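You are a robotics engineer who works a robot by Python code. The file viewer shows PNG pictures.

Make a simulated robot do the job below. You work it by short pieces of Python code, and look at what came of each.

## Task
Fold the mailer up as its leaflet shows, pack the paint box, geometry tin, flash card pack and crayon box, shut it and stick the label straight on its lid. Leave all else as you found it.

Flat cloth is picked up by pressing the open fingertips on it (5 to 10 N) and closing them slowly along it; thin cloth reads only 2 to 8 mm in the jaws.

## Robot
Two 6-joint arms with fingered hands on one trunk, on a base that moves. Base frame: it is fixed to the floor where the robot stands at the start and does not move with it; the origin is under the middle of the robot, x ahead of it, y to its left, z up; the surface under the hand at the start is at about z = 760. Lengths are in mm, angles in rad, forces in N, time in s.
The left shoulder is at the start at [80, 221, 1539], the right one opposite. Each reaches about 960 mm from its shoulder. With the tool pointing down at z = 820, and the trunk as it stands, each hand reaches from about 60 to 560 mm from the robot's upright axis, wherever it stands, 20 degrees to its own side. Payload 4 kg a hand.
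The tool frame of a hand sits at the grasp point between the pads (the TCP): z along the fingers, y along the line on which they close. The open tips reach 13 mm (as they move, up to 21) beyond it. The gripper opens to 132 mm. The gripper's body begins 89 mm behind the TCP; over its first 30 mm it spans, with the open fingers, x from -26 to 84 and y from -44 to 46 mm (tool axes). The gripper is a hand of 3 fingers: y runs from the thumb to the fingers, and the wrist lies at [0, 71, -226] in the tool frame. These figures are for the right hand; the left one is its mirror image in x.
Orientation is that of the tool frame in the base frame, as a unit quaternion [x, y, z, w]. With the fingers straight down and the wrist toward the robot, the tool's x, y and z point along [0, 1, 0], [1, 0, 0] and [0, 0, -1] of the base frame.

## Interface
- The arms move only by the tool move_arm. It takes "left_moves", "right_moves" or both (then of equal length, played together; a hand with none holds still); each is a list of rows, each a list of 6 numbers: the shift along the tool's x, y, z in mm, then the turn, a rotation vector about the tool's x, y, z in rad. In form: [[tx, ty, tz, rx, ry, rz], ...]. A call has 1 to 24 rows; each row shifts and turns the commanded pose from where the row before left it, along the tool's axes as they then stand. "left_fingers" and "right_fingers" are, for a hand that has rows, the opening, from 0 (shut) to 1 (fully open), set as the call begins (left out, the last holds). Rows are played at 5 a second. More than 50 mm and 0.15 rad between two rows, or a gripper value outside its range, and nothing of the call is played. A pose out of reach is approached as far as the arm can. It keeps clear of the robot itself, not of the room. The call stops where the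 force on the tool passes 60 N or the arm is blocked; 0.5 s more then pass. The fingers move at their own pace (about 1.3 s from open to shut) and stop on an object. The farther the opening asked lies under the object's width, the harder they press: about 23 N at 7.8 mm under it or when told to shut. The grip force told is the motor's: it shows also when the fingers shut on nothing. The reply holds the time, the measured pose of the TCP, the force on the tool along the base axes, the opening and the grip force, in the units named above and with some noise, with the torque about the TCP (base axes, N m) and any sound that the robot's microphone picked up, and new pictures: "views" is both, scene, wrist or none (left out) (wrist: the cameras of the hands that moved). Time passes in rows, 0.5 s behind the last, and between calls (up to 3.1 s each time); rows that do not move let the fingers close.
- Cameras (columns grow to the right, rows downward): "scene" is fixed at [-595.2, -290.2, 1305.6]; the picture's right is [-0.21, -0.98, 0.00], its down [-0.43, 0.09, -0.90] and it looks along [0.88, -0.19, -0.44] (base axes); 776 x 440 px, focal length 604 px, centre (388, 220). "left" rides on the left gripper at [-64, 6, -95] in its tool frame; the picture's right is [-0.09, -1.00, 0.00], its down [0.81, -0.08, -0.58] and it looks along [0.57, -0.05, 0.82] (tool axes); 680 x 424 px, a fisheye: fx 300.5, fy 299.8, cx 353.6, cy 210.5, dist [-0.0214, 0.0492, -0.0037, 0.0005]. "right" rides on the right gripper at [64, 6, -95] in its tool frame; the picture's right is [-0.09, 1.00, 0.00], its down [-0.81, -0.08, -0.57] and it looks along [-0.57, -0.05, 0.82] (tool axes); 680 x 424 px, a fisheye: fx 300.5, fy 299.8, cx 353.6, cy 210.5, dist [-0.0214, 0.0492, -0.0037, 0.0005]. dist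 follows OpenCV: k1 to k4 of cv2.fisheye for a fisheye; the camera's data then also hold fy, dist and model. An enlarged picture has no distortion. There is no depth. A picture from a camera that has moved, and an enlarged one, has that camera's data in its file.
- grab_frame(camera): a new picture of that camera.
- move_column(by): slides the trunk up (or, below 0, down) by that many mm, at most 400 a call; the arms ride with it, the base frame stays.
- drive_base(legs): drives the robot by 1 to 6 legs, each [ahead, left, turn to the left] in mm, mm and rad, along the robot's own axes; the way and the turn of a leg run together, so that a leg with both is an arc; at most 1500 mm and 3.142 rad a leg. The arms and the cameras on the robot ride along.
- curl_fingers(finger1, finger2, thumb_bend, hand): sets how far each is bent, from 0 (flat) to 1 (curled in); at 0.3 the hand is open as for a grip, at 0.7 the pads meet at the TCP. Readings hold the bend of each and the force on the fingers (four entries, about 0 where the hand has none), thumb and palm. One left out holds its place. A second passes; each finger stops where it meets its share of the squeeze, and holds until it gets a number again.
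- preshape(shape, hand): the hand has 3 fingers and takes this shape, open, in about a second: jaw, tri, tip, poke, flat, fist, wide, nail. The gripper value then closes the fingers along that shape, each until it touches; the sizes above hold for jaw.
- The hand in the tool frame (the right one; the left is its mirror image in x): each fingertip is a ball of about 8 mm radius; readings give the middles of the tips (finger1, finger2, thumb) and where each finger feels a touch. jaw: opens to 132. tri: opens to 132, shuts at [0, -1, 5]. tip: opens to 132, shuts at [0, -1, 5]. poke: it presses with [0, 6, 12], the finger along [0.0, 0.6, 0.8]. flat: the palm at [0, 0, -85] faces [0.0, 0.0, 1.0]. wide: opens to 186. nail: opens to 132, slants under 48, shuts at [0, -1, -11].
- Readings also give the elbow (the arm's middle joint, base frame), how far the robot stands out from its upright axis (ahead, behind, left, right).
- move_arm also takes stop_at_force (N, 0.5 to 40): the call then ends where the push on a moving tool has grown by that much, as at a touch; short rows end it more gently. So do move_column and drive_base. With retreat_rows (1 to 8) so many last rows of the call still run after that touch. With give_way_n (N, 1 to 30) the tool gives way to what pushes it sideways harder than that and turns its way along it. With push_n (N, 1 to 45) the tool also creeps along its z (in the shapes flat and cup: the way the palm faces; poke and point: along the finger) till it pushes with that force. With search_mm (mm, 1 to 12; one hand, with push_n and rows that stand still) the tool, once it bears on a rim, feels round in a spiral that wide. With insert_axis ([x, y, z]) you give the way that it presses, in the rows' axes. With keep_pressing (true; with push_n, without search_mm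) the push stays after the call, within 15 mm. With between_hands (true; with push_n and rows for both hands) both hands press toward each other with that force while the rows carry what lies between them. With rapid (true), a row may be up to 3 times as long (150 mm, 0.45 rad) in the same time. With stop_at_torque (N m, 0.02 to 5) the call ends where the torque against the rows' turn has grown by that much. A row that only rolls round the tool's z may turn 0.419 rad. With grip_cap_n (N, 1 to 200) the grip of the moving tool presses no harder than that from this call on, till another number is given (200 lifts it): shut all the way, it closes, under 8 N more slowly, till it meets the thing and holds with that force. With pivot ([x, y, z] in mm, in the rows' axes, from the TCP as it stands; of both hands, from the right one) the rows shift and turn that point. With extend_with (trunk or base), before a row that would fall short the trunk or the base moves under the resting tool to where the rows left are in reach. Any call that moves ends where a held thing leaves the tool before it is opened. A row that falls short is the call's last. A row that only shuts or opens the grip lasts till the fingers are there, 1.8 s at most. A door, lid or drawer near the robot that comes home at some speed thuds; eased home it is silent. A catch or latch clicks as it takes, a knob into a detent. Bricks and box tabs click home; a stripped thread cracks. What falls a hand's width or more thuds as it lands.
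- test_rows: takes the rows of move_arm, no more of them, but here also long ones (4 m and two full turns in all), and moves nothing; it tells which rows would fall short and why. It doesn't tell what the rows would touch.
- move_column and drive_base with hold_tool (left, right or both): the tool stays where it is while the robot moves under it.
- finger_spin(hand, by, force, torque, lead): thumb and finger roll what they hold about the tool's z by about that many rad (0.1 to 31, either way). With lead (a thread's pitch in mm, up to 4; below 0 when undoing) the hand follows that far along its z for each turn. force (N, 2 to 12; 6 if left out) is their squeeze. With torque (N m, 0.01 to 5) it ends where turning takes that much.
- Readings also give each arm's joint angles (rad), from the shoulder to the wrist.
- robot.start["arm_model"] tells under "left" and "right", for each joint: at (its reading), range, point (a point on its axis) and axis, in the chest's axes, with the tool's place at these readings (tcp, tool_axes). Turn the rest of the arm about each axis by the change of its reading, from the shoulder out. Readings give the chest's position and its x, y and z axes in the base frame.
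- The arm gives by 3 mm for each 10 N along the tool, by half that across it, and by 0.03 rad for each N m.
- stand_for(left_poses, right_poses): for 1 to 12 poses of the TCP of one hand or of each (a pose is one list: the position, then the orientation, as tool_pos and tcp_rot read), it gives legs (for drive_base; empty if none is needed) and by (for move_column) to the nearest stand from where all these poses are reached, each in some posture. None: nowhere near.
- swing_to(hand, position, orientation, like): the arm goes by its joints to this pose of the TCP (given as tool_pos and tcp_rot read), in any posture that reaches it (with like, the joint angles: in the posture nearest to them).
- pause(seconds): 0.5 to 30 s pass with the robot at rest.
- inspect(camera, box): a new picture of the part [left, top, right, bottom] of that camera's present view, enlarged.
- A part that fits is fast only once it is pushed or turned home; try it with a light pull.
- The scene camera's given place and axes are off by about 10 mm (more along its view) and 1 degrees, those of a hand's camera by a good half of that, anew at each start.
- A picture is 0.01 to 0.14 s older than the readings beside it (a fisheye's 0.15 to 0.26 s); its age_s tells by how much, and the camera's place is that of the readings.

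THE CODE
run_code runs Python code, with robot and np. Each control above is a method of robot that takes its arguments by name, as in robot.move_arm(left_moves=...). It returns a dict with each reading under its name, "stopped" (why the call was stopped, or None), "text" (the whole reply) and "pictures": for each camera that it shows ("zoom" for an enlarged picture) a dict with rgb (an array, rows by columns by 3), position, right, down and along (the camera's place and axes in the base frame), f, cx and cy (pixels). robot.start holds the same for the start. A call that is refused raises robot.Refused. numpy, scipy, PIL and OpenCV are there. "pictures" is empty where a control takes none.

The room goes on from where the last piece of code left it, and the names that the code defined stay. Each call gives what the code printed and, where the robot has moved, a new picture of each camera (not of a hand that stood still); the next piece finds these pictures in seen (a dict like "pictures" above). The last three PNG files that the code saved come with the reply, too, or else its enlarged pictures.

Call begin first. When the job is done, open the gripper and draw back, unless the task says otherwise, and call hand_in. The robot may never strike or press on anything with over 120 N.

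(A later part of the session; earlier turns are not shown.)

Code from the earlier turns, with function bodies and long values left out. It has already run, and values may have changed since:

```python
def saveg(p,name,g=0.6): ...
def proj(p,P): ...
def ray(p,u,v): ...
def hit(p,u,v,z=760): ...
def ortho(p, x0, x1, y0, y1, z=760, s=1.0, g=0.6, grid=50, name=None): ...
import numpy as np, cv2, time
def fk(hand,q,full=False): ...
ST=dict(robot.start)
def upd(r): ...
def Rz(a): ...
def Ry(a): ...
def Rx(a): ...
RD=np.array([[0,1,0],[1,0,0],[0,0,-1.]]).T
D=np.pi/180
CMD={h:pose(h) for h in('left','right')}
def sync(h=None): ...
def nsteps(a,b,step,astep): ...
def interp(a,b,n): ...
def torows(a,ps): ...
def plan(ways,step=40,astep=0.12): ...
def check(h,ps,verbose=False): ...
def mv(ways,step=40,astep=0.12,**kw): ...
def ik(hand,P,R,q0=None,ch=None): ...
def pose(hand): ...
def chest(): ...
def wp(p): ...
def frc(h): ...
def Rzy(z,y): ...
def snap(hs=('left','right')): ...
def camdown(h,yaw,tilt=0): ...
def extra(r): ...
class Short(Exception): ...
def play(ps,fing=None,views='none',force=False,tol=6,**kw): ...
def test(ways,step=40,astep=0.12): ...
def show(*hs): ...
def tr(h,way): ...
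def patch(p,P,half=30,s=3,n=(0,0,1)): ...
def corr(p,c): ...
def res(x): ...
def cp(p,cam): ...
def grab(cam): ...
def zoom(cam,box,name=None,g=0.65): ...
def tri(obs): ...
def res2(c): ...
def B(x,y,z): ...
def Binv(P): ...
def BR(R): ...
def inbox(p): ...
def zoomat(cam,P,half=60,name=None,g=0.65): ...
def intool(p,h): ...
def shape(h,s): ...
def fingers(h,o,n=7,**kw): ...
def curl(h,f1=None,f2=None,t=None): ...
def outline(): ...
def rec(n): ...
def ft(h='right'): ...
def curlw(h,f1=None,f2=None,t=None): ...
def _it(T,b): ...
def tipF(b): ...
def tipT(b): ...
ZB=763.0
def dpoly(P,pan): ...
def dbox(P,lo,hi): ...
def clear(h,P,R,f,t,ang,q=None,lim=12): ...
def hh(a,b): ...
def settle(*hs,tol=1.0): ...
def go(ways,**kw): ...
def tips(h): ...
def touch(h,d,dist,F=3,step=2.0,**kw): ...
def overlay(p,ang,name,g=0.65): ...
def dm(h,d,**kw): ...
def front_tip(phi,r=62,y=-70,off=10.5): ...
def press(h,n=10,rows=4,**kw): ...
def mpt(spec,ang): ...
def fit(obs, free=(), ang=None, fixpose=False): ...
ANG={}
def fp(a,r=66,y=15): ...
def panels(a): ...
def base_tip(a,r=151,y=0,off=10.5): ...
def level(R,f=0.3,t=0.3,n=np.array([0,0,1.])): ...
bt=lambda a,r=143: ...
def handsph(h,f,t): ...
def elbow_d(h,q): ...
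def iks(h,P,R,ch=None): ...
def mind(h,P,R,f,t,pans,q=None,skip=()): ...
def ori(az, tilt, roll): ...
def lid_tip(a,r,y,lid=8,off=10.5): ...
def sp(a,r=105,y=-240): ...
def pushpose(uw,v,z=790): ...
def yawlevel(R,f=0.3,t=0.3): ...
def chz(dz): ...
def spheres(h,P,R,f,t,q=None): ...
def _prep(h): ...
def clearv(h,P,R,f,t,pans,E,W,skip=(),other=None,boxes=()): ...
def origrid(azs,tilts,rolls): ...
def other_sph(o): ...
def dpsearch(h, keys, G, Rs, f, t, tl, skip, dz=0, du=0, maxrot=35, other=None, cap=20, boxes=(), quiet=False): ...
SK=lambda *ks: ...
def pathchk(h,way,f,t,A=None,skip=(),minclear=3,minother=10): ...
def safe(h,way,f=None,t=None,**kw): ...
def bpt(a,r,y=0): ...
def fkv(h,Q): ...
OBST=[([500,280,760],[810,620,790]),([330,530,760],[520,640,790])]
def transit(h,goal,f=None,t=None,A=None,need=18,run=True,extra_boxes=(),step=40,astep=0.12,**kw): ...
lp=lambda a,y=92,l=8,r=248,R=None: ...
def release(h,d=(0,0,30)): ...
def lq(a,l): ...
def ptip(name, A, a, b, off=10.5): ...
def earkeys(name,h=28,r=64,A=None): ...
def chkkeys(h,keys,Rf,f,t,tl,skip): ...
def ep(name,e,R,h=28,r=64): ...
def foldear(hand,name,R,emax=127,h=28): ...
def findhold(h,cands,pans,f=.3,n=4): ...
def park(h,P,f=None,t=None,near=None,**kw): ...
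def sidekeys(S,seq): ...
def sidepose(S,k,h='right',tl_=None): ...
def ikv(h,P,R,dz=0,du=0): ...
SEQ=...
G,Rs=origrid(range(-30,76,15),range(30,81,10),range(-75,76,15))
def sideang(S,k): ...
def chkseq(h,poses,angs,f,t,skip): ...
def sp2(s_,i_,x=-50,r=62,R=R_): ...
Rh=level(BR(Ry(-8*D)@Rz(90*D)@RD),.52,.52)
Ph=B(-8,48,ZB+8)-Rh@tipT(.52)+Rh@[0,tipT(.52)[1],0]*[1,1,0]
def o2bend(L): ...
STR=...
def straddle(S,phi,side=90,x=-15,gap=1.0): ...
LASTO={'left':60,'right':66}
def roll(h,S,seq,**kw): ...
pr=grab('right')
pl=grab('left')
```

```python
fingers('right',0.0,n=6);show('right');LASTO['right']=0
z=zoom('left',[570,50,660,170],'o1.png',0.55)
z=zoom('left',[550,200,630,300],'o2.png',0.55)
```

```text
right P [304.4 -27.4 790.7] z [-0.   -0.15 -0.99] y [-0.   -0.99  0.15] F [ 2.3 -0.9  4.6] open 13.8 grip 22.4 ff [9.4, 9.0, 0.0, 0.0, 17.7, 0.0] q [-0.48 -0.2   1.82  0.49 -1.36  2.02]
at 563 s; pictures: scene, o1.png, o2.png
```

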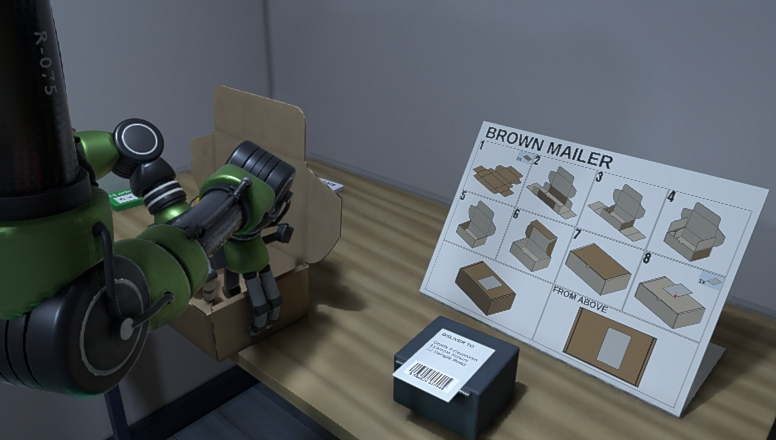

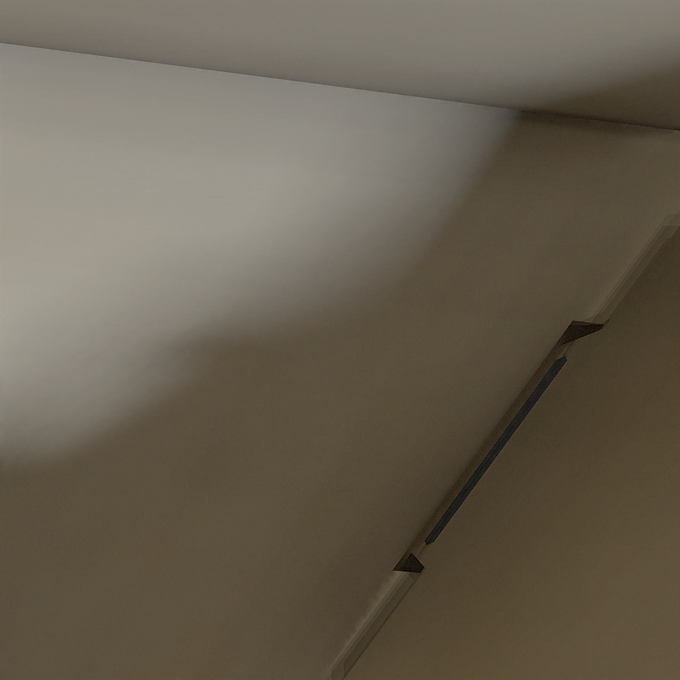

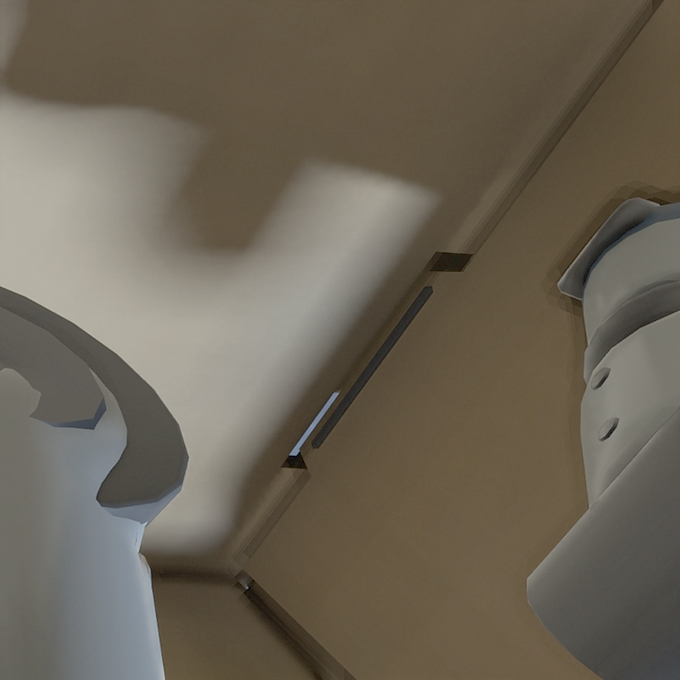

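```python
print([k for k in ST if not k.startswith(('left_','right_'))])
z=zoomat('scene',B(-82,-128,820),45,'o1.png',0.5)
z=zoom('right',[300,270,420,400],'o2.png',0.5)
fingers('right',20/132,n=4);show('right');LASTO['right']=20
z=zoom('left',[570,50,660,170],'o3.png',0.55)
```

```text
['stopped', 'text', 'time_s', 'trunk travel left (down, up)', 'robot x, y, heading', 'stands out', 'chest position', 'chest axes', 'pictures', 'arm_model', "left joints allow a turn about the tool's z of", "right joints allow a turn about the tool's z of", 'taken', 'left hand out of reach, approached as far as the arm can', '1.76 times; it has an f, cx and cy of its own', '2.64 times; it has an f, cx and cy of its own', '1.85 times; it has an f, cx and cy of its own', '2.57 times; it has an f, cx and cy of its own', '2.97 times; it has an f, cx and cy of its own', '5.88 times; it has an f, cx and cy of its own', 'stopped in row 14 (left hand)', '2.10 times; it has an f, cx and cy of its own', '2.44 times; it has an f, cx and cy of its own', '1.91 times; it has an f, cx and cy of its own', 'stopped in row 12 (left hand)', 'stopped in row 8 (left hand)', '1.63 times; it has an f, cx and cy of its own', 'stops so far', 'stopped in leg 1', '1.42 times; it has an f, cx and cy of its own', 'stopped in row 16 (right hand)', 'stopped in row 7 (right hand)', 'stopped in row 6 (right hand)', '1.29 times; it has an f, cx and cy of its own', '1.47 times; it has an f, cx and cy of its own', 'stopped in row 6 (left hand)', 'stopped in row 7 (left hand)', 'stopped in row 4 (left hand)', 'stopped in row 2 (right hand)', '0.85 times; it has an f, cx and cy of its own', '4.03 times; it has an f, cx and cy of its own']
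right P [304.3 -27.2 790.8] z [-0.   -0.15 -0.99] y [-0.   -0.99  0.15] F [-0.4  0.5  0.4] open 18.2 grip 0.0 ff [0.0, 0.0, 0.1, 0.0, 0.2, 0.1] q [-0.48 -0.2   1.82  0.49 -1.36  2.03]
at 565 s; pictures: scene, right, o1.png, o2.png, o3.png
```

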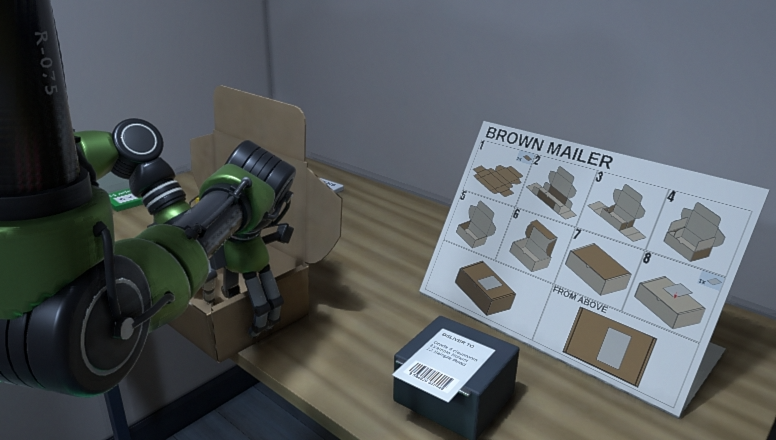

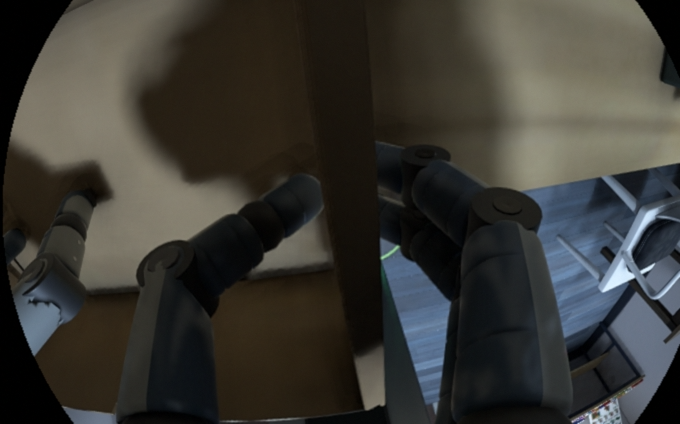

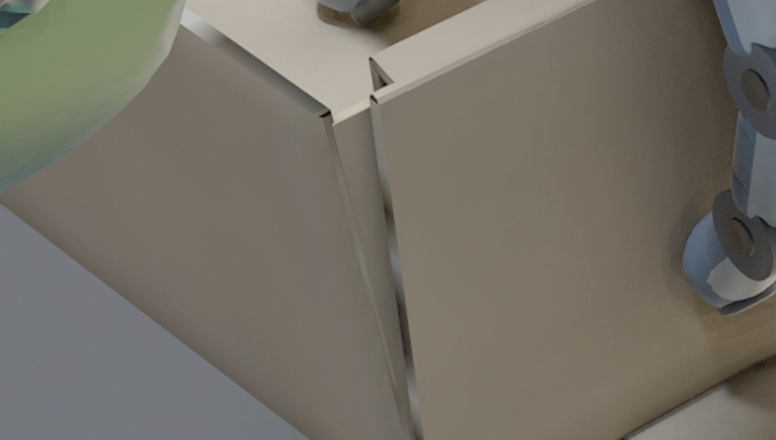

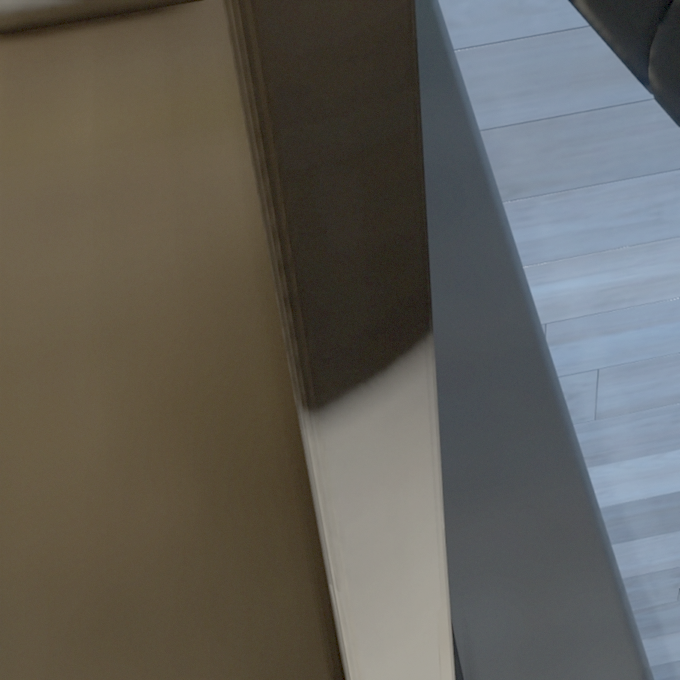

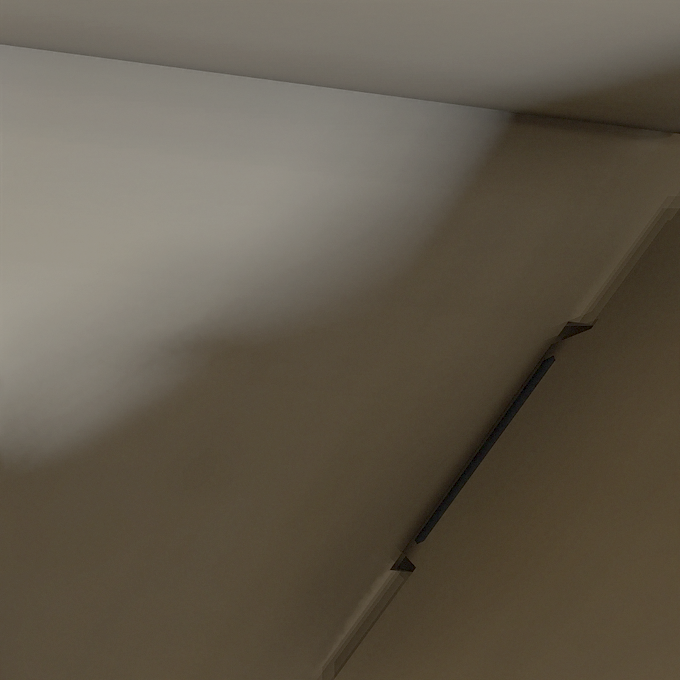

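```python
fingers('right',50/132,n=5);show('right');LASTO['right']=50
ANG.update(sideR=90,inR=180,front=83)
mv({'right':[(CMD['right'][0]+[0,0,45],None)]},step=10,tol=10)
z=zoom('left',[570,50,660,170],'o1.png',0.55)
z=zoom('left',[550,200,630,300],'o2.png',0.55)
pr=grab('right');overlay(pr,ANG,'o3.png');
```

```text
right P [304.4 -27.4 790.7] z [-0.   -0.15 -0.99] y [-0.   -0.99  0.15] F [0.  0.  0.4] open 49.6 grip 0.0 ff [0.0, 0.0, 0.0, 0.0, 0.0, 0.0] q [-0.48 -0.2   1.82  0.49 -1.36  2.03]
at 568 s; pictures: scene, right, o1.png, o2.png, o3.png
```

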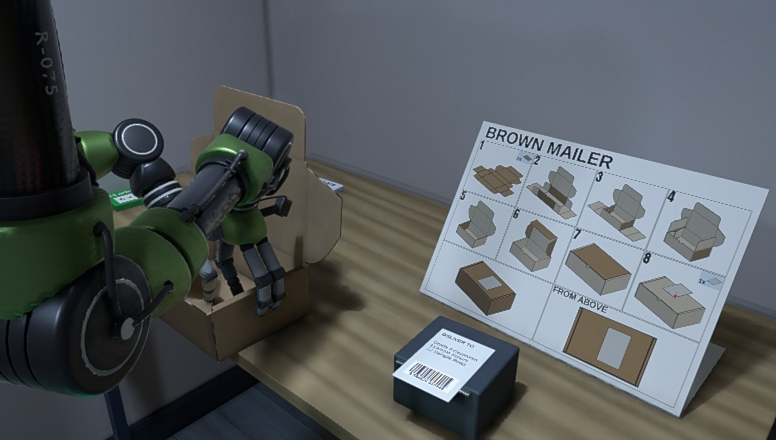

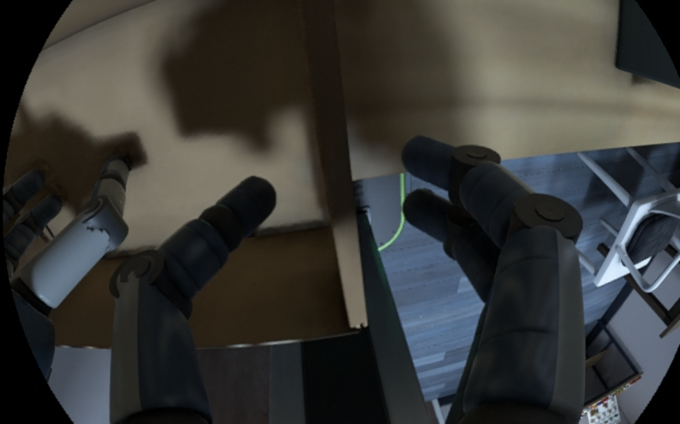

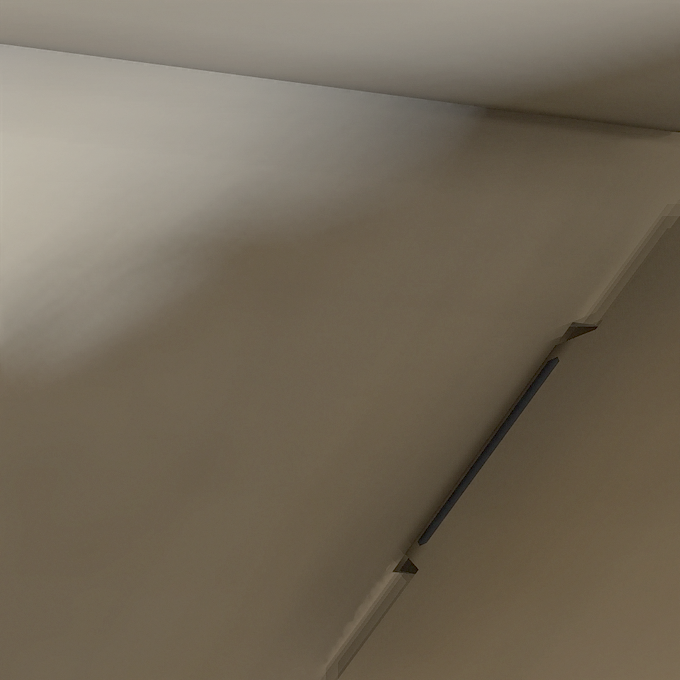

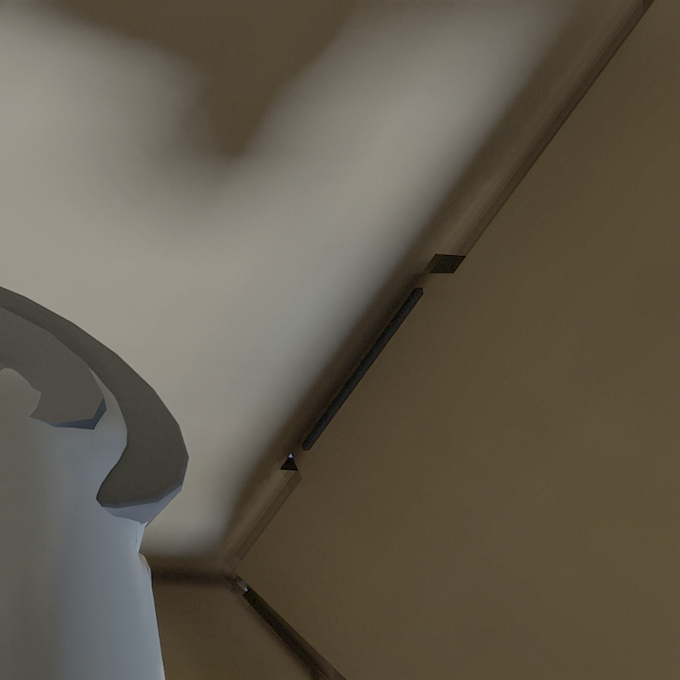

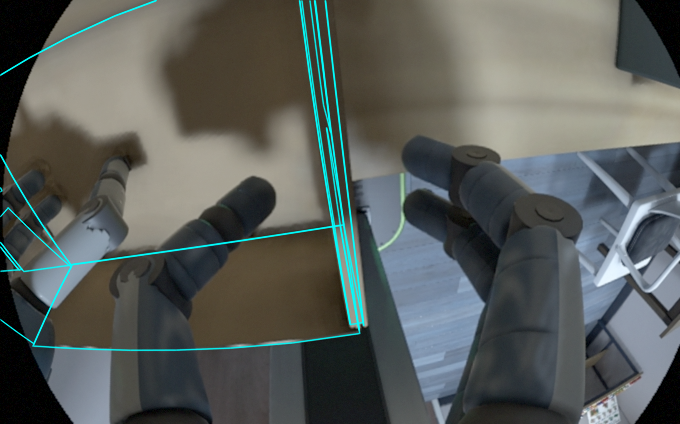

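```python
Rv_=BR(Rz(-90*D)@RD);tf=np.array(ST['right_fingertips'][:2]).mean(0)
mv({'right':[(CMD['right'][0]+[0,0,40],None)]},step=15,tol=10)
g=B(-12,-126,ZB+86+8+8)-Rv_@tf
safe('right',[(g+[0,0,10],Rv_),(g,Rv_)])
touch('right',[0,0,-1],20,F=3);print(Binv(tips('right')[0]),Binv(tips('right')[1]))
press('right',14,rows=6);show('right');print(Binv(tips('right')[0]),Binv(tips('right')[1]))
z=zoom('left',[570,50,660,170],'o1.png',0.55)
release('right',(0,0,25))
z=zoom('left',[570,50,660,170],'o2.png',0.55)
```

```text
right OK clear (9.4, 'ftip', 'stripR', '4/4') other (30, 'tprox', 'palm') elbow 193 margin 0.45 err 0 ok
  ! stopped in row 7 (right hand): the force on the tool changed by as much as was asked; the commanded pose now lies on the row's line, as far along as the tool got
STOP: stopped in row 7 (right hand): the force on the tool changed by as much as was asked; the commanded pose now lies on the row's line, as far along as the tool got
[  -0.243 -125.266  856.992] [ -24.444 -125.845  856.895]
right P [310.5   5.3 858.9] z [ 0.   -0.02 -1.  ] y [-0.01 -1.    0.02] F [-0.3 -2.1 16.2] open 50.7 grip 0.1 ff [6.7, 9.4, 0.0, 0.0, 0.0, 0.0] q [-0.48 -0.18  1.98  0.59 -1.45  2.1 ]
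[   1.485 -126.742  854.501] [ -22.913 -125.876  854.538]
at 577 s; pictures: scene, right, o1.png, o2.png
```

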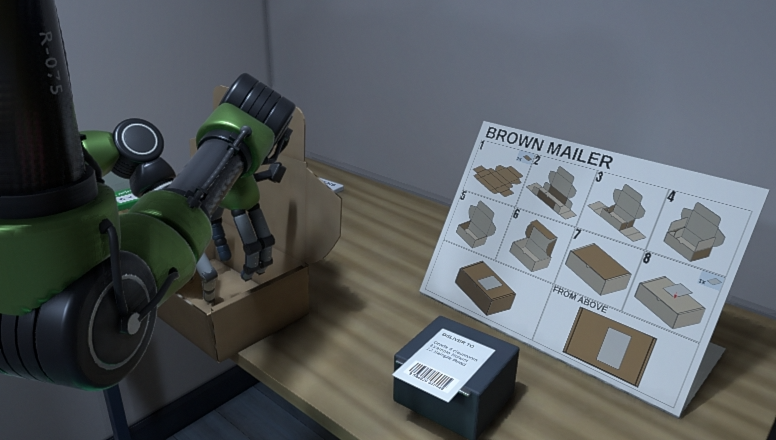

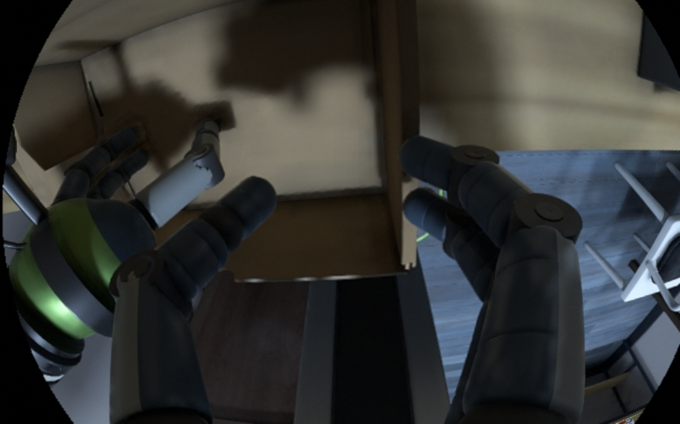

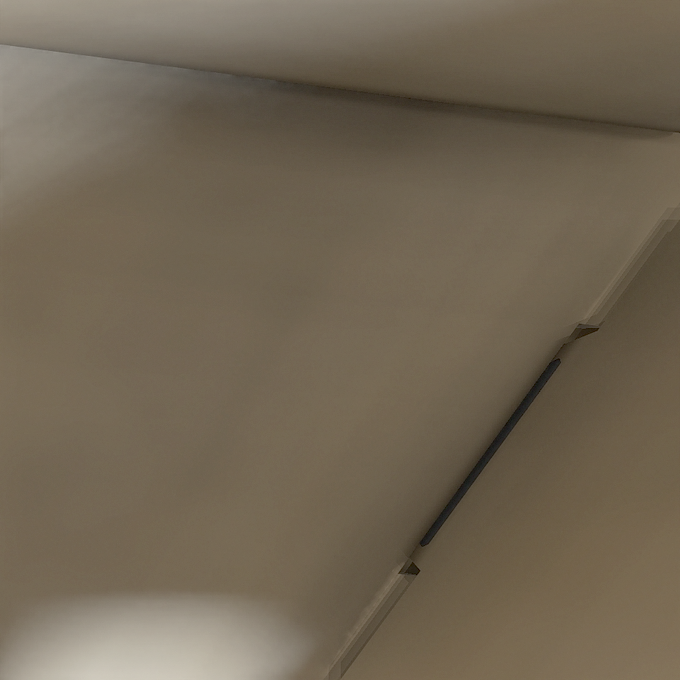

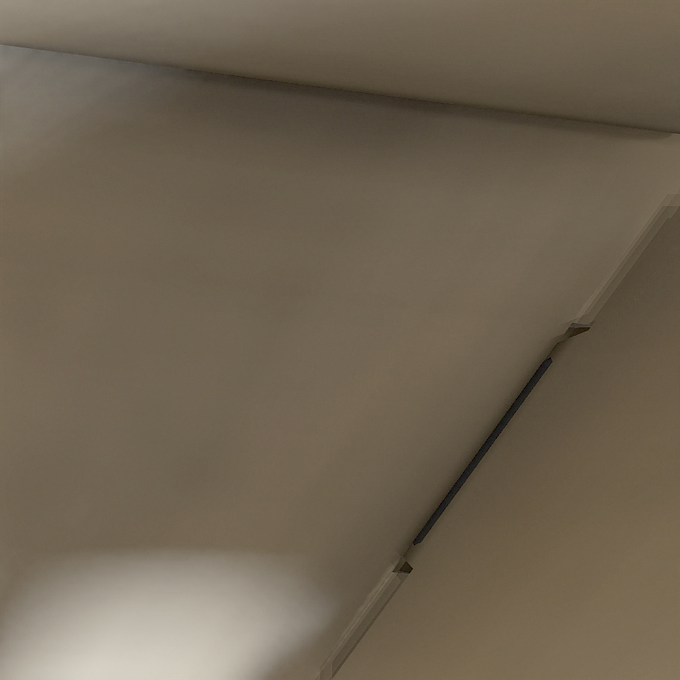

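```python
LOG=[]
def upd(r):
    for k,v in r.items():
        if k not in('pictures',): ST[k]=v
    return r
if not hasattr(robot,'_wrapped'):
    try:
        for nm in('grab_frame','inspect','pause'):
            def mk(fn):
                def w(**k):
                    r=fn(**k)
                    for l in r['text'].split('\n'):
                        if any(x in l.lower() for x in('sound','click','thud','heard','crack','microphone')): print('  SOUND',l)
                    return r
                return w
            setattr(robot,nm,mk(getattr(robot,nm)))
        robot._wrapped=True
    except Exception as e: print(e)
release('left',(0,0,30))
park('left',[380,400,950])
fingers('right',0.45,n=4)
Rh=level(BR(Ry(-8*D)@Rz(-90*D)@RD),.52,.52);Ph=B(-8,-38,ZB+8)-Rh@tipT(.52)+Rh@[0,tipT(.52)[1],0]*[1,1,0]
print(clear('right',Ph,Rh,.52,.52,dict(ANG,sideL=90,inL=105),lim=20))
safe('right',[(Ph+[0,0,105],Rh),(Ph+[0,0,8],Rh)],.52,.52)
touch('right',[0,0,-1],20,F=3);press('right',16);show('right')
pr=grab('right');overlay(pr,ANG,'o1.png')
G,Rs=origrid(range(-90,61,15),range(30,81,10),range(-90,91,15))
for t in(0.5,0.6):
    WP,v=dpsearch('left',sidekeys('L',SEQ[:9]),G,Rs,0.0,t,tipT(t),SK('inL','TABLE'),other=other_sph('right'),maxrot=22,boxes=OBST)
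```

```text
park (30, 30, 75)
Traceback (most recent call last):
  File "code103", line 21, in <module>
    park('left',[380,400,950])
    ~~~~^^^^^^^^^^^^^^^^^^^^^^
  File "code86", line 10, in park
    return transit(h,(Pn[0],Rs[i]),f,t,**kw)
Short: no transit found; start 16 palm-OTHER goal 56 tprox-dustL
at 578 s; pictures: scene, left
```

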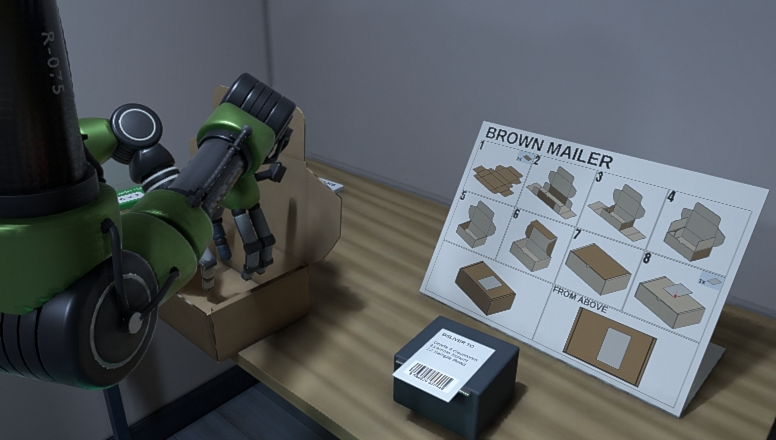

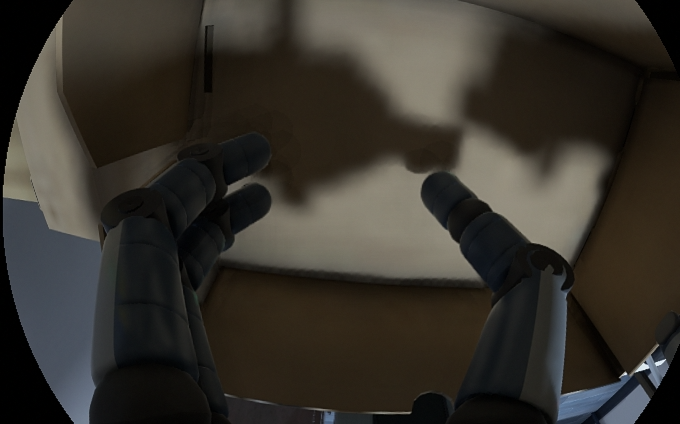

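```python
safe('right',[(CMD['right'][0]+[0,-40,10],None)])
safe('left',[(CMD['left'][0]+[0,0,85],None)])
park('left',[380,400,950])
fingers('right',0.45,n=4)
Rh=level(BR(Ry(-8*D)@Rz(-90*D)@RD),.52,.52);Ph=B(-8,-38,ZB+8)-Rh@tipT(.52)+Rh@[0,tipT(.52)[1],0]*[1,1,0]
print(clear('right',Ph,Rh,.52,.52,dict(ANG,sideL=90,inL=105),lim=20))
safe('right',[(Ph+[0,0,115],Rh),(Ph+[0,0,8],Rh)],.52,.52)
touch('right',[0,0,-1],20,F=3);press('right',16);show('right')
pr=grab('right');overlay(pr,ANG,'o1.png')
G,Rs=origrid(range(-90,61,15),range(30,81,10),range(-90,91,15))
for t in(0.5,0.6):
    WP,v=dpsearch('left',sidekeys('L',SEQ[:9]),G,Rs,0.0,t,tipT(t),SK('inL','TABLE'),other=other_sph('right'),maxrot=22,boxes=OBST)
```

```text
right OK clear (24.5, 'ftip', 'stripR', '1/3') other (39, 'tprox', 'palm') elbow 186 margin 0.42 err 0 ok
left OK clear (25.7, 'fmid', 'earFL', '1/6') other (43, 'tprox', 'tprox') elbow 155 margin 0.39 err 0 ok
park (30, 30, 75)
left transit rows 8 legs 2 min clear 18
{('ttip', 'base'): -0.0, ('ftip', 'base'): -0.0, ('fmid', 'base'): 13.0, ('tmid', 'base'): 17.0, ('tprox', 'inL'): 13.0, ('tmid', 'inL'): 15.0, ('fprox', 'inR'): 18.0, ('fmid', 'inR'): 18.0, ('ttip', 'TABLE'): 2.0, ('ftip', 'TABLE'): 2.0, ('fmid', 'TABLE'): 15.0, ('tmid', 'TABLE'): 19.0}
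right OK clear (7.5, 'ftip', 'base', '15/15') other (207, 'wrist', 'arm') elbow 188 margin 0.46 err 0 ok
  ! stopped in row 5 (right hand): the force on the tool changed by as much as was asked; the commanded pose now lies on the row's line, as far along as the tool got
STOP: stopped in row 5 (right hand): the force on the tool changed by as much as was asked; the commanded pose now lies on the row's line, as far along as the tool got
right P [314.4  61.9 779.3] z [ 0.14 -0.02 -0.99] y [-0.01 -1.    0.02] F [-3.2 -2.5 16.7] open 58.6 grip 0.0 ff [0.0, 7.2, 0.0, 0.1, 10.5, 0.0] q [-0.68 -0.16  1.72  0.49 -1.05  2.08]
0 (-45, 80, -15) 20.0 ttip-inL mg 0.40 ed 177 [ 1.47 -0.22  1.39  0.65 -1.55 -2.55]
1 (-45, 80, -15) 20.0 ttip-TABLE mg 0.54 ed 176 [ 1.33 -0.2   1.38  0.69 -1.47 -2.44]
2 (-45, 80, -15) 17.0 ttip-inL mg 0.49 ed 172 [ 1.33 -0.22  1.45  0.69 -1.51 -2.41]
3 (-60, 70, -15) 16.1 tprox-inL mg 0.36 ed 171 [ 1.15 -0.21  1.67  0.53 -1.65 -2.37]
4 (-75, 60, -15) 17.0 ttip-inL mg 0.20 ed 161 [ 0.93 -0.22  1.95  0.4  -1.81 -2.34]
5 (-90, 50, -15) 12.5 ttip-inL mg 0.13 ed 140 [ 0.64 -0.27  2.18  0.27 -1.88 -2.32]
6 (-90, 30, -15) 16.9 ttip-inL mg 0.17 ed 130 [ 0.05 -0.4   2.4  -0.15 -1.81 -1.89]
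7 (-90, 30, -30) 15.8 ttip-inL mg 0.16 ed 142 [-0.1  -0.5   2.41 -0.13 -1.59 -1.94]
8 (-90, 30, -30) 17.0 ttip-inL mg 0.25 ed 161 [-0.23 -0.51  2.32 -0.17 -1.51 -1.8 ]
0 (-45, 70, -15) 20.0 ttip-inL mg 0.48 ed 162 [ 1.39 -0.27  1.5   0.54 -1.44 -2.47]
1 (-45, 70, -15) 20.0 ttip-TABLE mg 0.62 ed 161 [ 1.24 -0.25  1.48  0.57 -1.37 -2.35]
2 (-45, 70, -15) 17.0 ttip-inL mg 0.60 ed 158 [ 1.25 -0.26  1.54  0.56 -1.41 -2.33]
3 (-60, 60, -15) 17.0 ttip-inL mg 0.45 ed 157 [ 1.07 -0.24  1.74  0.4  -1.55 -2.32]
4 (-75, 50, -15) 17.0 ttip-inL mg 0.29 ed 147 [ 0.84 -0.26  2.01  0.25 -1.72 -2.3 ]
5 (-90, 40, -15) 17.0 ttip-inL mg 0.22 ed 128 [ 0.54 -0.31  2.23  0.1  -1.78 -2.29]
6 (-90, 30, -15) 17.0 ttip-inL mg 0.20 ed 126 [ 0.11 -0.4   2.37 -0.14 -1.79 -1.95]
7 (-90, 30, -30) 17.0 ttip-inL mg 0.19 ed 133 [-0.04 -0.49  2.38 -0.11 -1.57 -2.  ]
8 (-90, 30, -30) 17.0 ttip-inL mg 0.28 ed 151 [-0.16 -0.49  2.29 -0.15 -1.49 -1.86]
at 592 s; pictures: scene, right, left, o1.png
```

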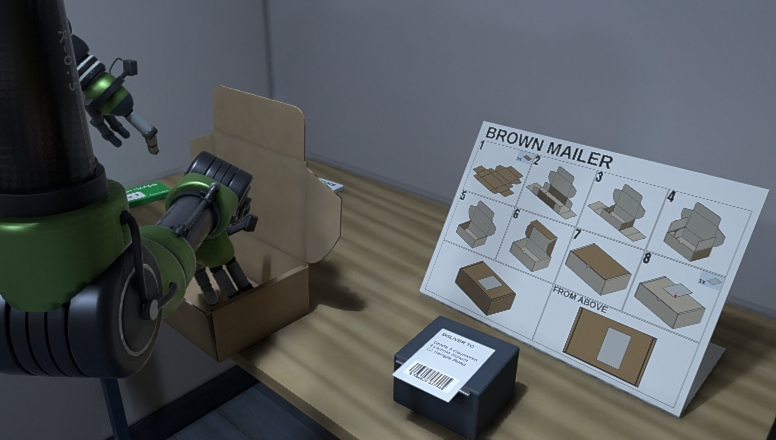

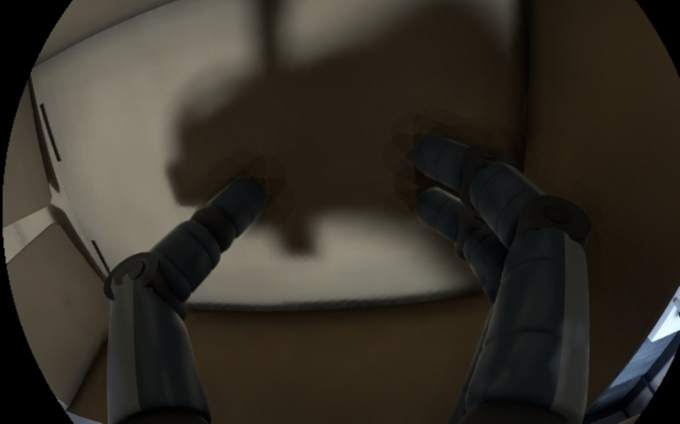

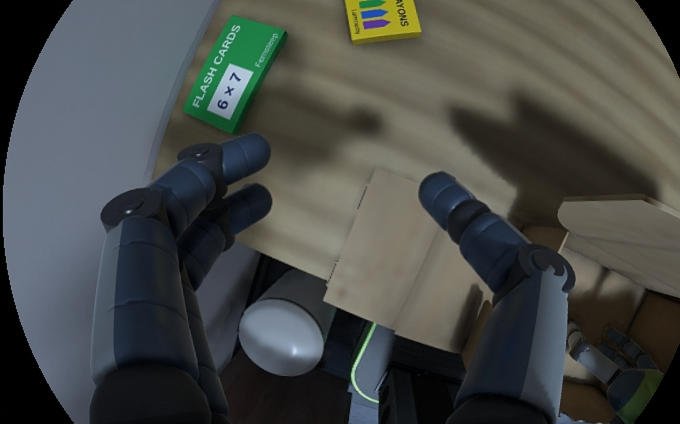

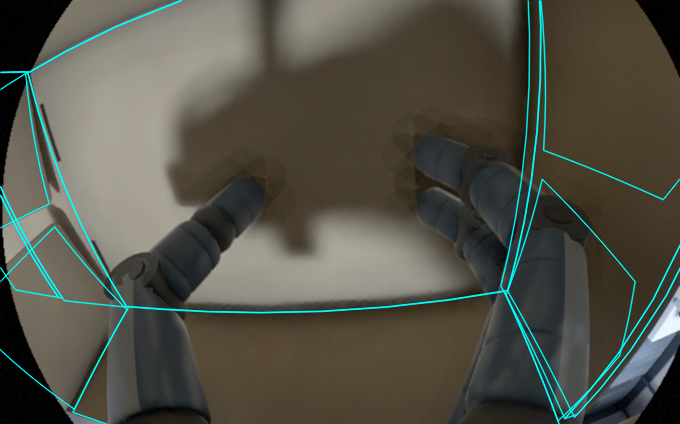

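```python
fit([(pr,(60,122.5,ZB),(42,104)),(pr,(27,122.5,ZB),(59,160)),(pr,(-27,122.5,ZB),(94,241))],fixpose=False) if False else None
OR=[(-45,70,-15)]*3+[(-58,61,-15),(-75,51,-14),(-91,41,-13),(-92,31,-14),(-92,30,-26),(-90,30,-30),(-90,30,-30)]
curlw('left',0,0,0.6);tl=np.array(ST['left_fingertips'][2]);print(tl)
ks=np.arange(0,8.01,0.25)
chkseq('left',[sidepose('L',k) for k in ks],[dict(sideang('L',k),earFL=90,earBL=90) for k in ks],0,.6,SK('inL','TABLE'))
transit('left',sidepose('L',0),0,.6)
t_=tr('left',[sidepose('L',k) for k in range(1,9)]);print(t_);assert t_=='ok'
safe('left',[sidepose('L',1)],0,.6,stop_at_force=4,step=6,minclear=2)
print(Binv(tips('left')[2]))
for k in(2,2.5,3,3.5,4,4.5,5):
    r=mv({'left':[sidepose('L',k)]},step=10,tol=10,stop_at_force=10)
    print(k,frc('left').round(1),ST['left_finger forces'][4],ST['left_fingertips'][2],frc('right').round(1))
    if r['stopped']: break
pl=grab('left');overlay(pl,sideang('L',5),'o1.png');
```

```text
[  0.1 -26.    5.1]
seq (np.float64(16.6), 'ttip-inL', 8) mg 0.19 ed 121
left transit rows 25 legs 3 min clear 23
ok
left OK clear (7.1, 'ttip', 'TABLE', '3/3') other (179, 'arm', 'wrist') elbow 163 margin 0.52 err 0 ok
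[-67.588 267.948 733.581]
2 [-0.5 -0.2  1.1] 0.1 [0.1, -26.0, 5.1] [-1.7 -2.9 16.9]
2.5 [-0.1  0.3 -0.6] 0.6 [0.5, -24.4, 4.2] [-1.5 -3.6 17. ]
3 [-0.1 -0.5 -0.7] 0.5 [0.0, -30.5, 1.3] [-1.5 -4.1 15.8]
3.5 [ 0.4  0.3 -1.4] 1.0 [-0.1, -30.1, 3.4] [-2.5 -3.5 16.2]
4 [-0.1  0.3 -1.6] 1.1 [-0.1, -30.1, 3.4] [-2.2 -4.  15.9]
4.5 [-0.2 -0.4 -0.2] 1.1 [-0.1, -30.1, 3.4] [-1.4 -4.5 16.4]
5 [-0.4  0.5  0.4] 0.9 [-0.1, -30.1, 3.4] [-1.3 -4.  16.7]
at 619 s; pictures: scene, left, o1.png
```

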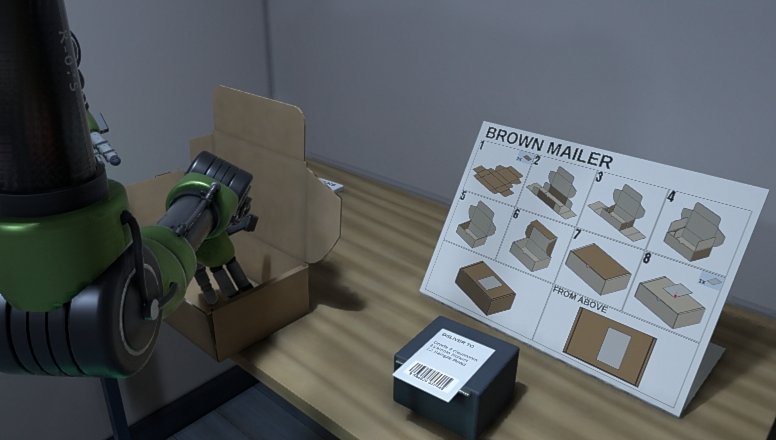

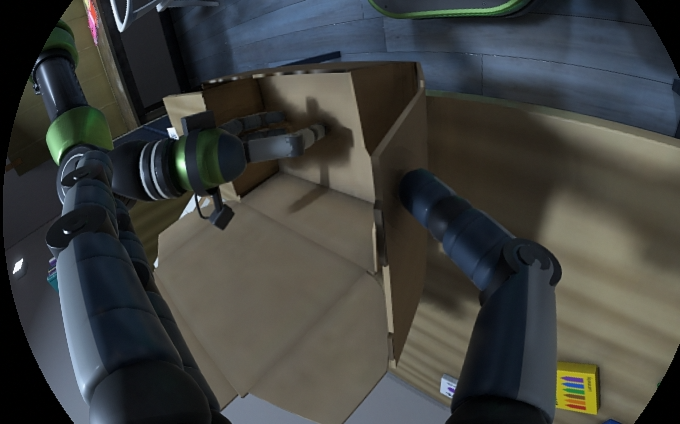

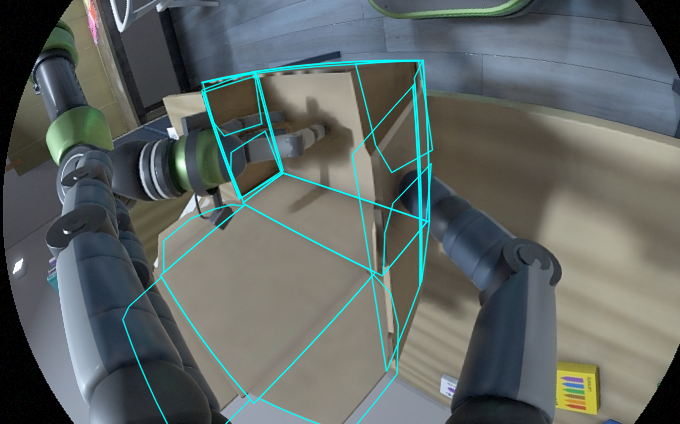

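```python
for k in(5.5,6,6.5,7,7.5,8):
    r=mv({'left':[sidepose('L',k)]},step=10,tol=10,stop_at_force=10)
    print(k,frc('left').round(1),ST['left_finger forces'][4],ST['left_fingertips'][2],frc('right').round(1))
    if r['stopped']: break
pl=grab('left');overlay(pl,sideang('L',8),'o1.png')
def sp3(s_,i_,R,x=-50,r=62): return (ptip('inL',dict(ANG,sideL=s_,inL=i_),x,r)-R@tl,R)
seq=[sp3(86,60,ori(-92,30,-26)),sp3(76,50,ori(-92,31,-14)),sp3(66,44,ori(-91,35,-13)),sp3(56,38,ori(-91,40,-13)),sp3(47,33,ori(-88,44,-13))]
print(tr('left',seq))
for g in seq: mv({'left':[g]},step=12,tol=10);print(ST['left_finger forces'][4])
ANG.update(sideL=61,inL=47,earFL=90,earBL=90)
pl=grab('left');overlay(pl,ANG,'o2.png');
```

```text
5.5 [-0.5  1.  -0.8] 0.7 [-0.1, -30.1, 3.4] [-1.7 -3.3 16.1]
6 [ 1.   0.6 -0.2] 0.6 [-0.1, -30.1, 3.4] [-1.3 -4.1 16.8]
6.5 [ 0.7  1.7 -0.2] 1.7 [-0.1, -30.1, 3.4] [-1.5 -3.8 15.9]
7 [0.  2.1 0.8] 2.5 [-0.1, -30.1, 3.4] [-1.  -2.9 16.7]
7.5 [-0.   2.2  0.8] 2.2 [-0.1, -30.1, 3.4] [-1.  -3.3 15.8]
8 [ 1.5 -0.5  1.8] 2.0 [0.6, -29.1, 3.7] [-1.3 -2.4 15.7]
ok
0.5
0.3
0.0
0.0
0.0
at 634 s; pictures: scene, left, o1.png, o2.png
```

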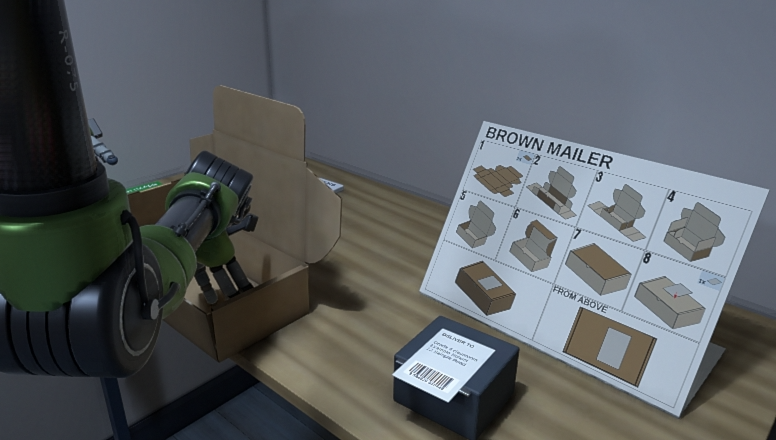

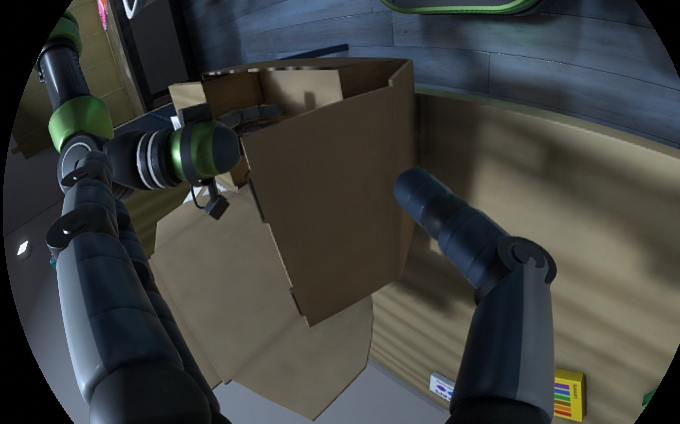

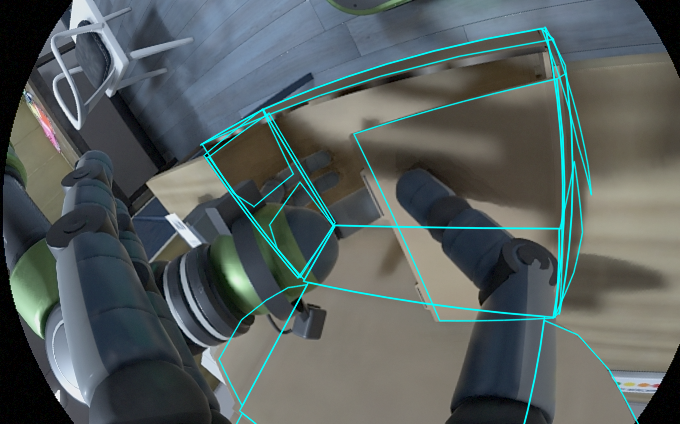

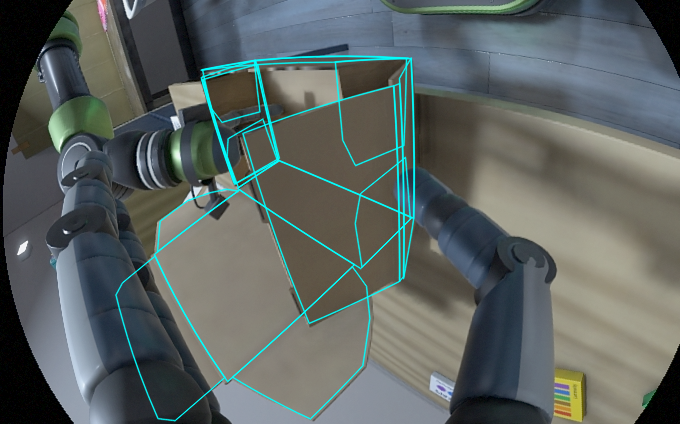

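```python
so=other_sph('right')
for dz in(0,60,120):
  print(dz)
  for ph,sd in[(38,54)]+STR[1:8]+STR[8::3]:
    P,R,L=straddle('L',ph,sd);q,mg,ed,E,W=ikv('left',P[None],R[None],dz);b=o2bend(L)
    c,w=clearv('left',P[None],R[None],b,b,[panels(dict(ANG,sideL=max(sd,61),inL=max(ph,47)))],E,W,[(('ttip','tmid','ftip','fmid'),('inL','sideL','stripL','earFL','earBL'))],so)
    print(ph,'%.0f %s mg%.2f ed%d'%(c[0],w[0],mg[0],ed[0]),q[0].round(2))
```

```text
0
38 41 ttip-inL mg-0.31 ed246 [ 0.75  0.01  1.65  1.18 -2.31  1.36]
46 18 ttip-inL mg-0.27 ed232 [ 0.71 -0.03  1.67  1.25 -2.28  1.41]
50 17 ttip-inL mg-0.21 ed216 [ 0.65 -0.07  1.65  1.34 -2.22  1.44]
54 16 ttip-inL mg-0.15 ed205 [ 0.59 -0.1   1.6   1.4  -2.16  1.41]
60 16 ttip-inL mg-0.13 ed200 [ 0.57 -0.11  1.6   1.38 -2.13  1.4 ]
68 16 ttip-inL mg-0.08 ed190 [ 0.53 -0.14  1.66  1.31 -2.09  1.4 ]
76 16 ttip-inL mg-0.04 ed181 [ 0.49 -0.16  1.72  1.24 -2.05  1.4 ]
84 16 ttip-inL mg0.01 ed174 [ 0.45 -0.19  1.77  1.16 -2.    1.41]
92 16 ttip-inL mg0.05 ed167 [ 0.4  -0.21  1.82  1.08 -1.96  1.42]
116 13 ttip-OTHER mg0.18 ed156 [ 0.26 -0.25  1.89  0.88 -1.83  1.45]
140 11 tmid-OTHER mg0.28 ed154 [ 0.15 -0.27  1.9   0.71 -1.73  1.49]
162 7 tprox-OTHER mg0.35 ed156 [ 0.08 -0.27  1.89  0.58 -1.66  1.52]
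180 12 ttip-base mg0.36 ed156 [ 0.08 -0.27  1.87  0.55 -1.64  1.5 ]
60
38 41 ttip-inL mg-0.23 ed253 [ 0.75  0.03  1.45  1.04 -2.23  1.15]
46 18 ttip-inL mg-0.21 ed240 [ 0.71 -0.01  1.47  1.12 -2.21  1.2 ]
50 17 ttip-inL mg-0.16 ed227 [ 0.65 -0.04  1.44  1.21 -2.17  1.23]
54 16 ttip-inL mg-0.11 ed222 [ 0.59 -0.06  1.37  1.28 -2.12  1.2 ]
60 16 ttip-inL mg-0.08 ed218 [ 0.57 -0.07  1.36  1.28 -2.09  1.19]
68 16 ttip-inL mg-0.03 ed205 [ 0.53 -0.1   1.44  1.22 -2.04  1.21]
76 16 ttip-inL mg0.02 ed194 [ 0.49 -0.13  1.51  1.16 -1.98  1.22]
84 16 ttip-inL mg0.08 ed184 [ 0.45 -0.16  1.57  1.09 -1.93  1.24]
92 16 ttip-inL mg0.14 ed176 [ 0.4  -0.18  1.62  1.03 -1.87  1.26]
116 13 ttip-OTHER mg0.29 ed162 [ 0.26 -0.23  1.69  0.85 -1.72  1.32]
140 11 tmid-OTHER mg0.41 ed160 [ 0.15 -0.25  1.71  0.7  -1.59  1.38]
162 7 tprox-OTHER mg0.49 ed162 [ 0.08 -0.25  1.69  0.58 -1.52  1.43]
180 12 ttip-base mg0.51 ed163 [ 0.08 -0.24  1.67  0.55 -1.5   1.41]
120
38 41 ttip-inL mg-0.12 ed272 [ 0.75  0.08  1.21  0.93 -2.13  0.96]
46 18 ttip-inL mg-0.11 ed260 [ 0.71  0.04  1.23  1.   -2.12  1.  ]
50 17 ttip-inL mg-0.08 ed252 [ 0.65  0.02  1.18  1.1  -2.09  1.02]
54 16 ttip-inL mg-0.04 ed254 [ 0.59  0.03  1.08  1.17 -2.05  0.98]
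60 16 ttip-inL mg-0.01 ed251 [ 0.57  0.02  1.07  1.17 -2.02  0.97]
68 16 ttip-inL mg0.05 ed233 [ 0.53 -0.03  1.17  1.14 -1.96  1.01]
76 16 ttip-inL mg0.11 ed218 [ 0.49 -0.07  1.26  1.09 -1.9   1.04]
84 16 ttip-inL mg0.17 ed206 [ 0.45 -0.1   1.33  1.04 -1.84  1.07]
92 16 ttip-inL mg0.23 ed195 [ 0.4  -0.13  1.38  0.99 -1.77  1.1 ]
116 13 ttip-OTHER mg0.41 ed178 [ 0.26 -0.18  1.47  0.84 -1.6   1.18]
140 11 tmid-OTHER mg0.55 ed174 [ 0.15 -0.2   1.48  0.7  -1.46  1.27]
162 7 tprox-OTHER mg0.64 ed176 [ 0.08 -0.2   1.46  0.59 -1.37  1.33]
180 12 ttip-base mg0.66 ed178 [ 0.08 -0.19  1.43  0.56 -1.34  1.32]
at 634 s; pictures: none, as the robot has not moved
```

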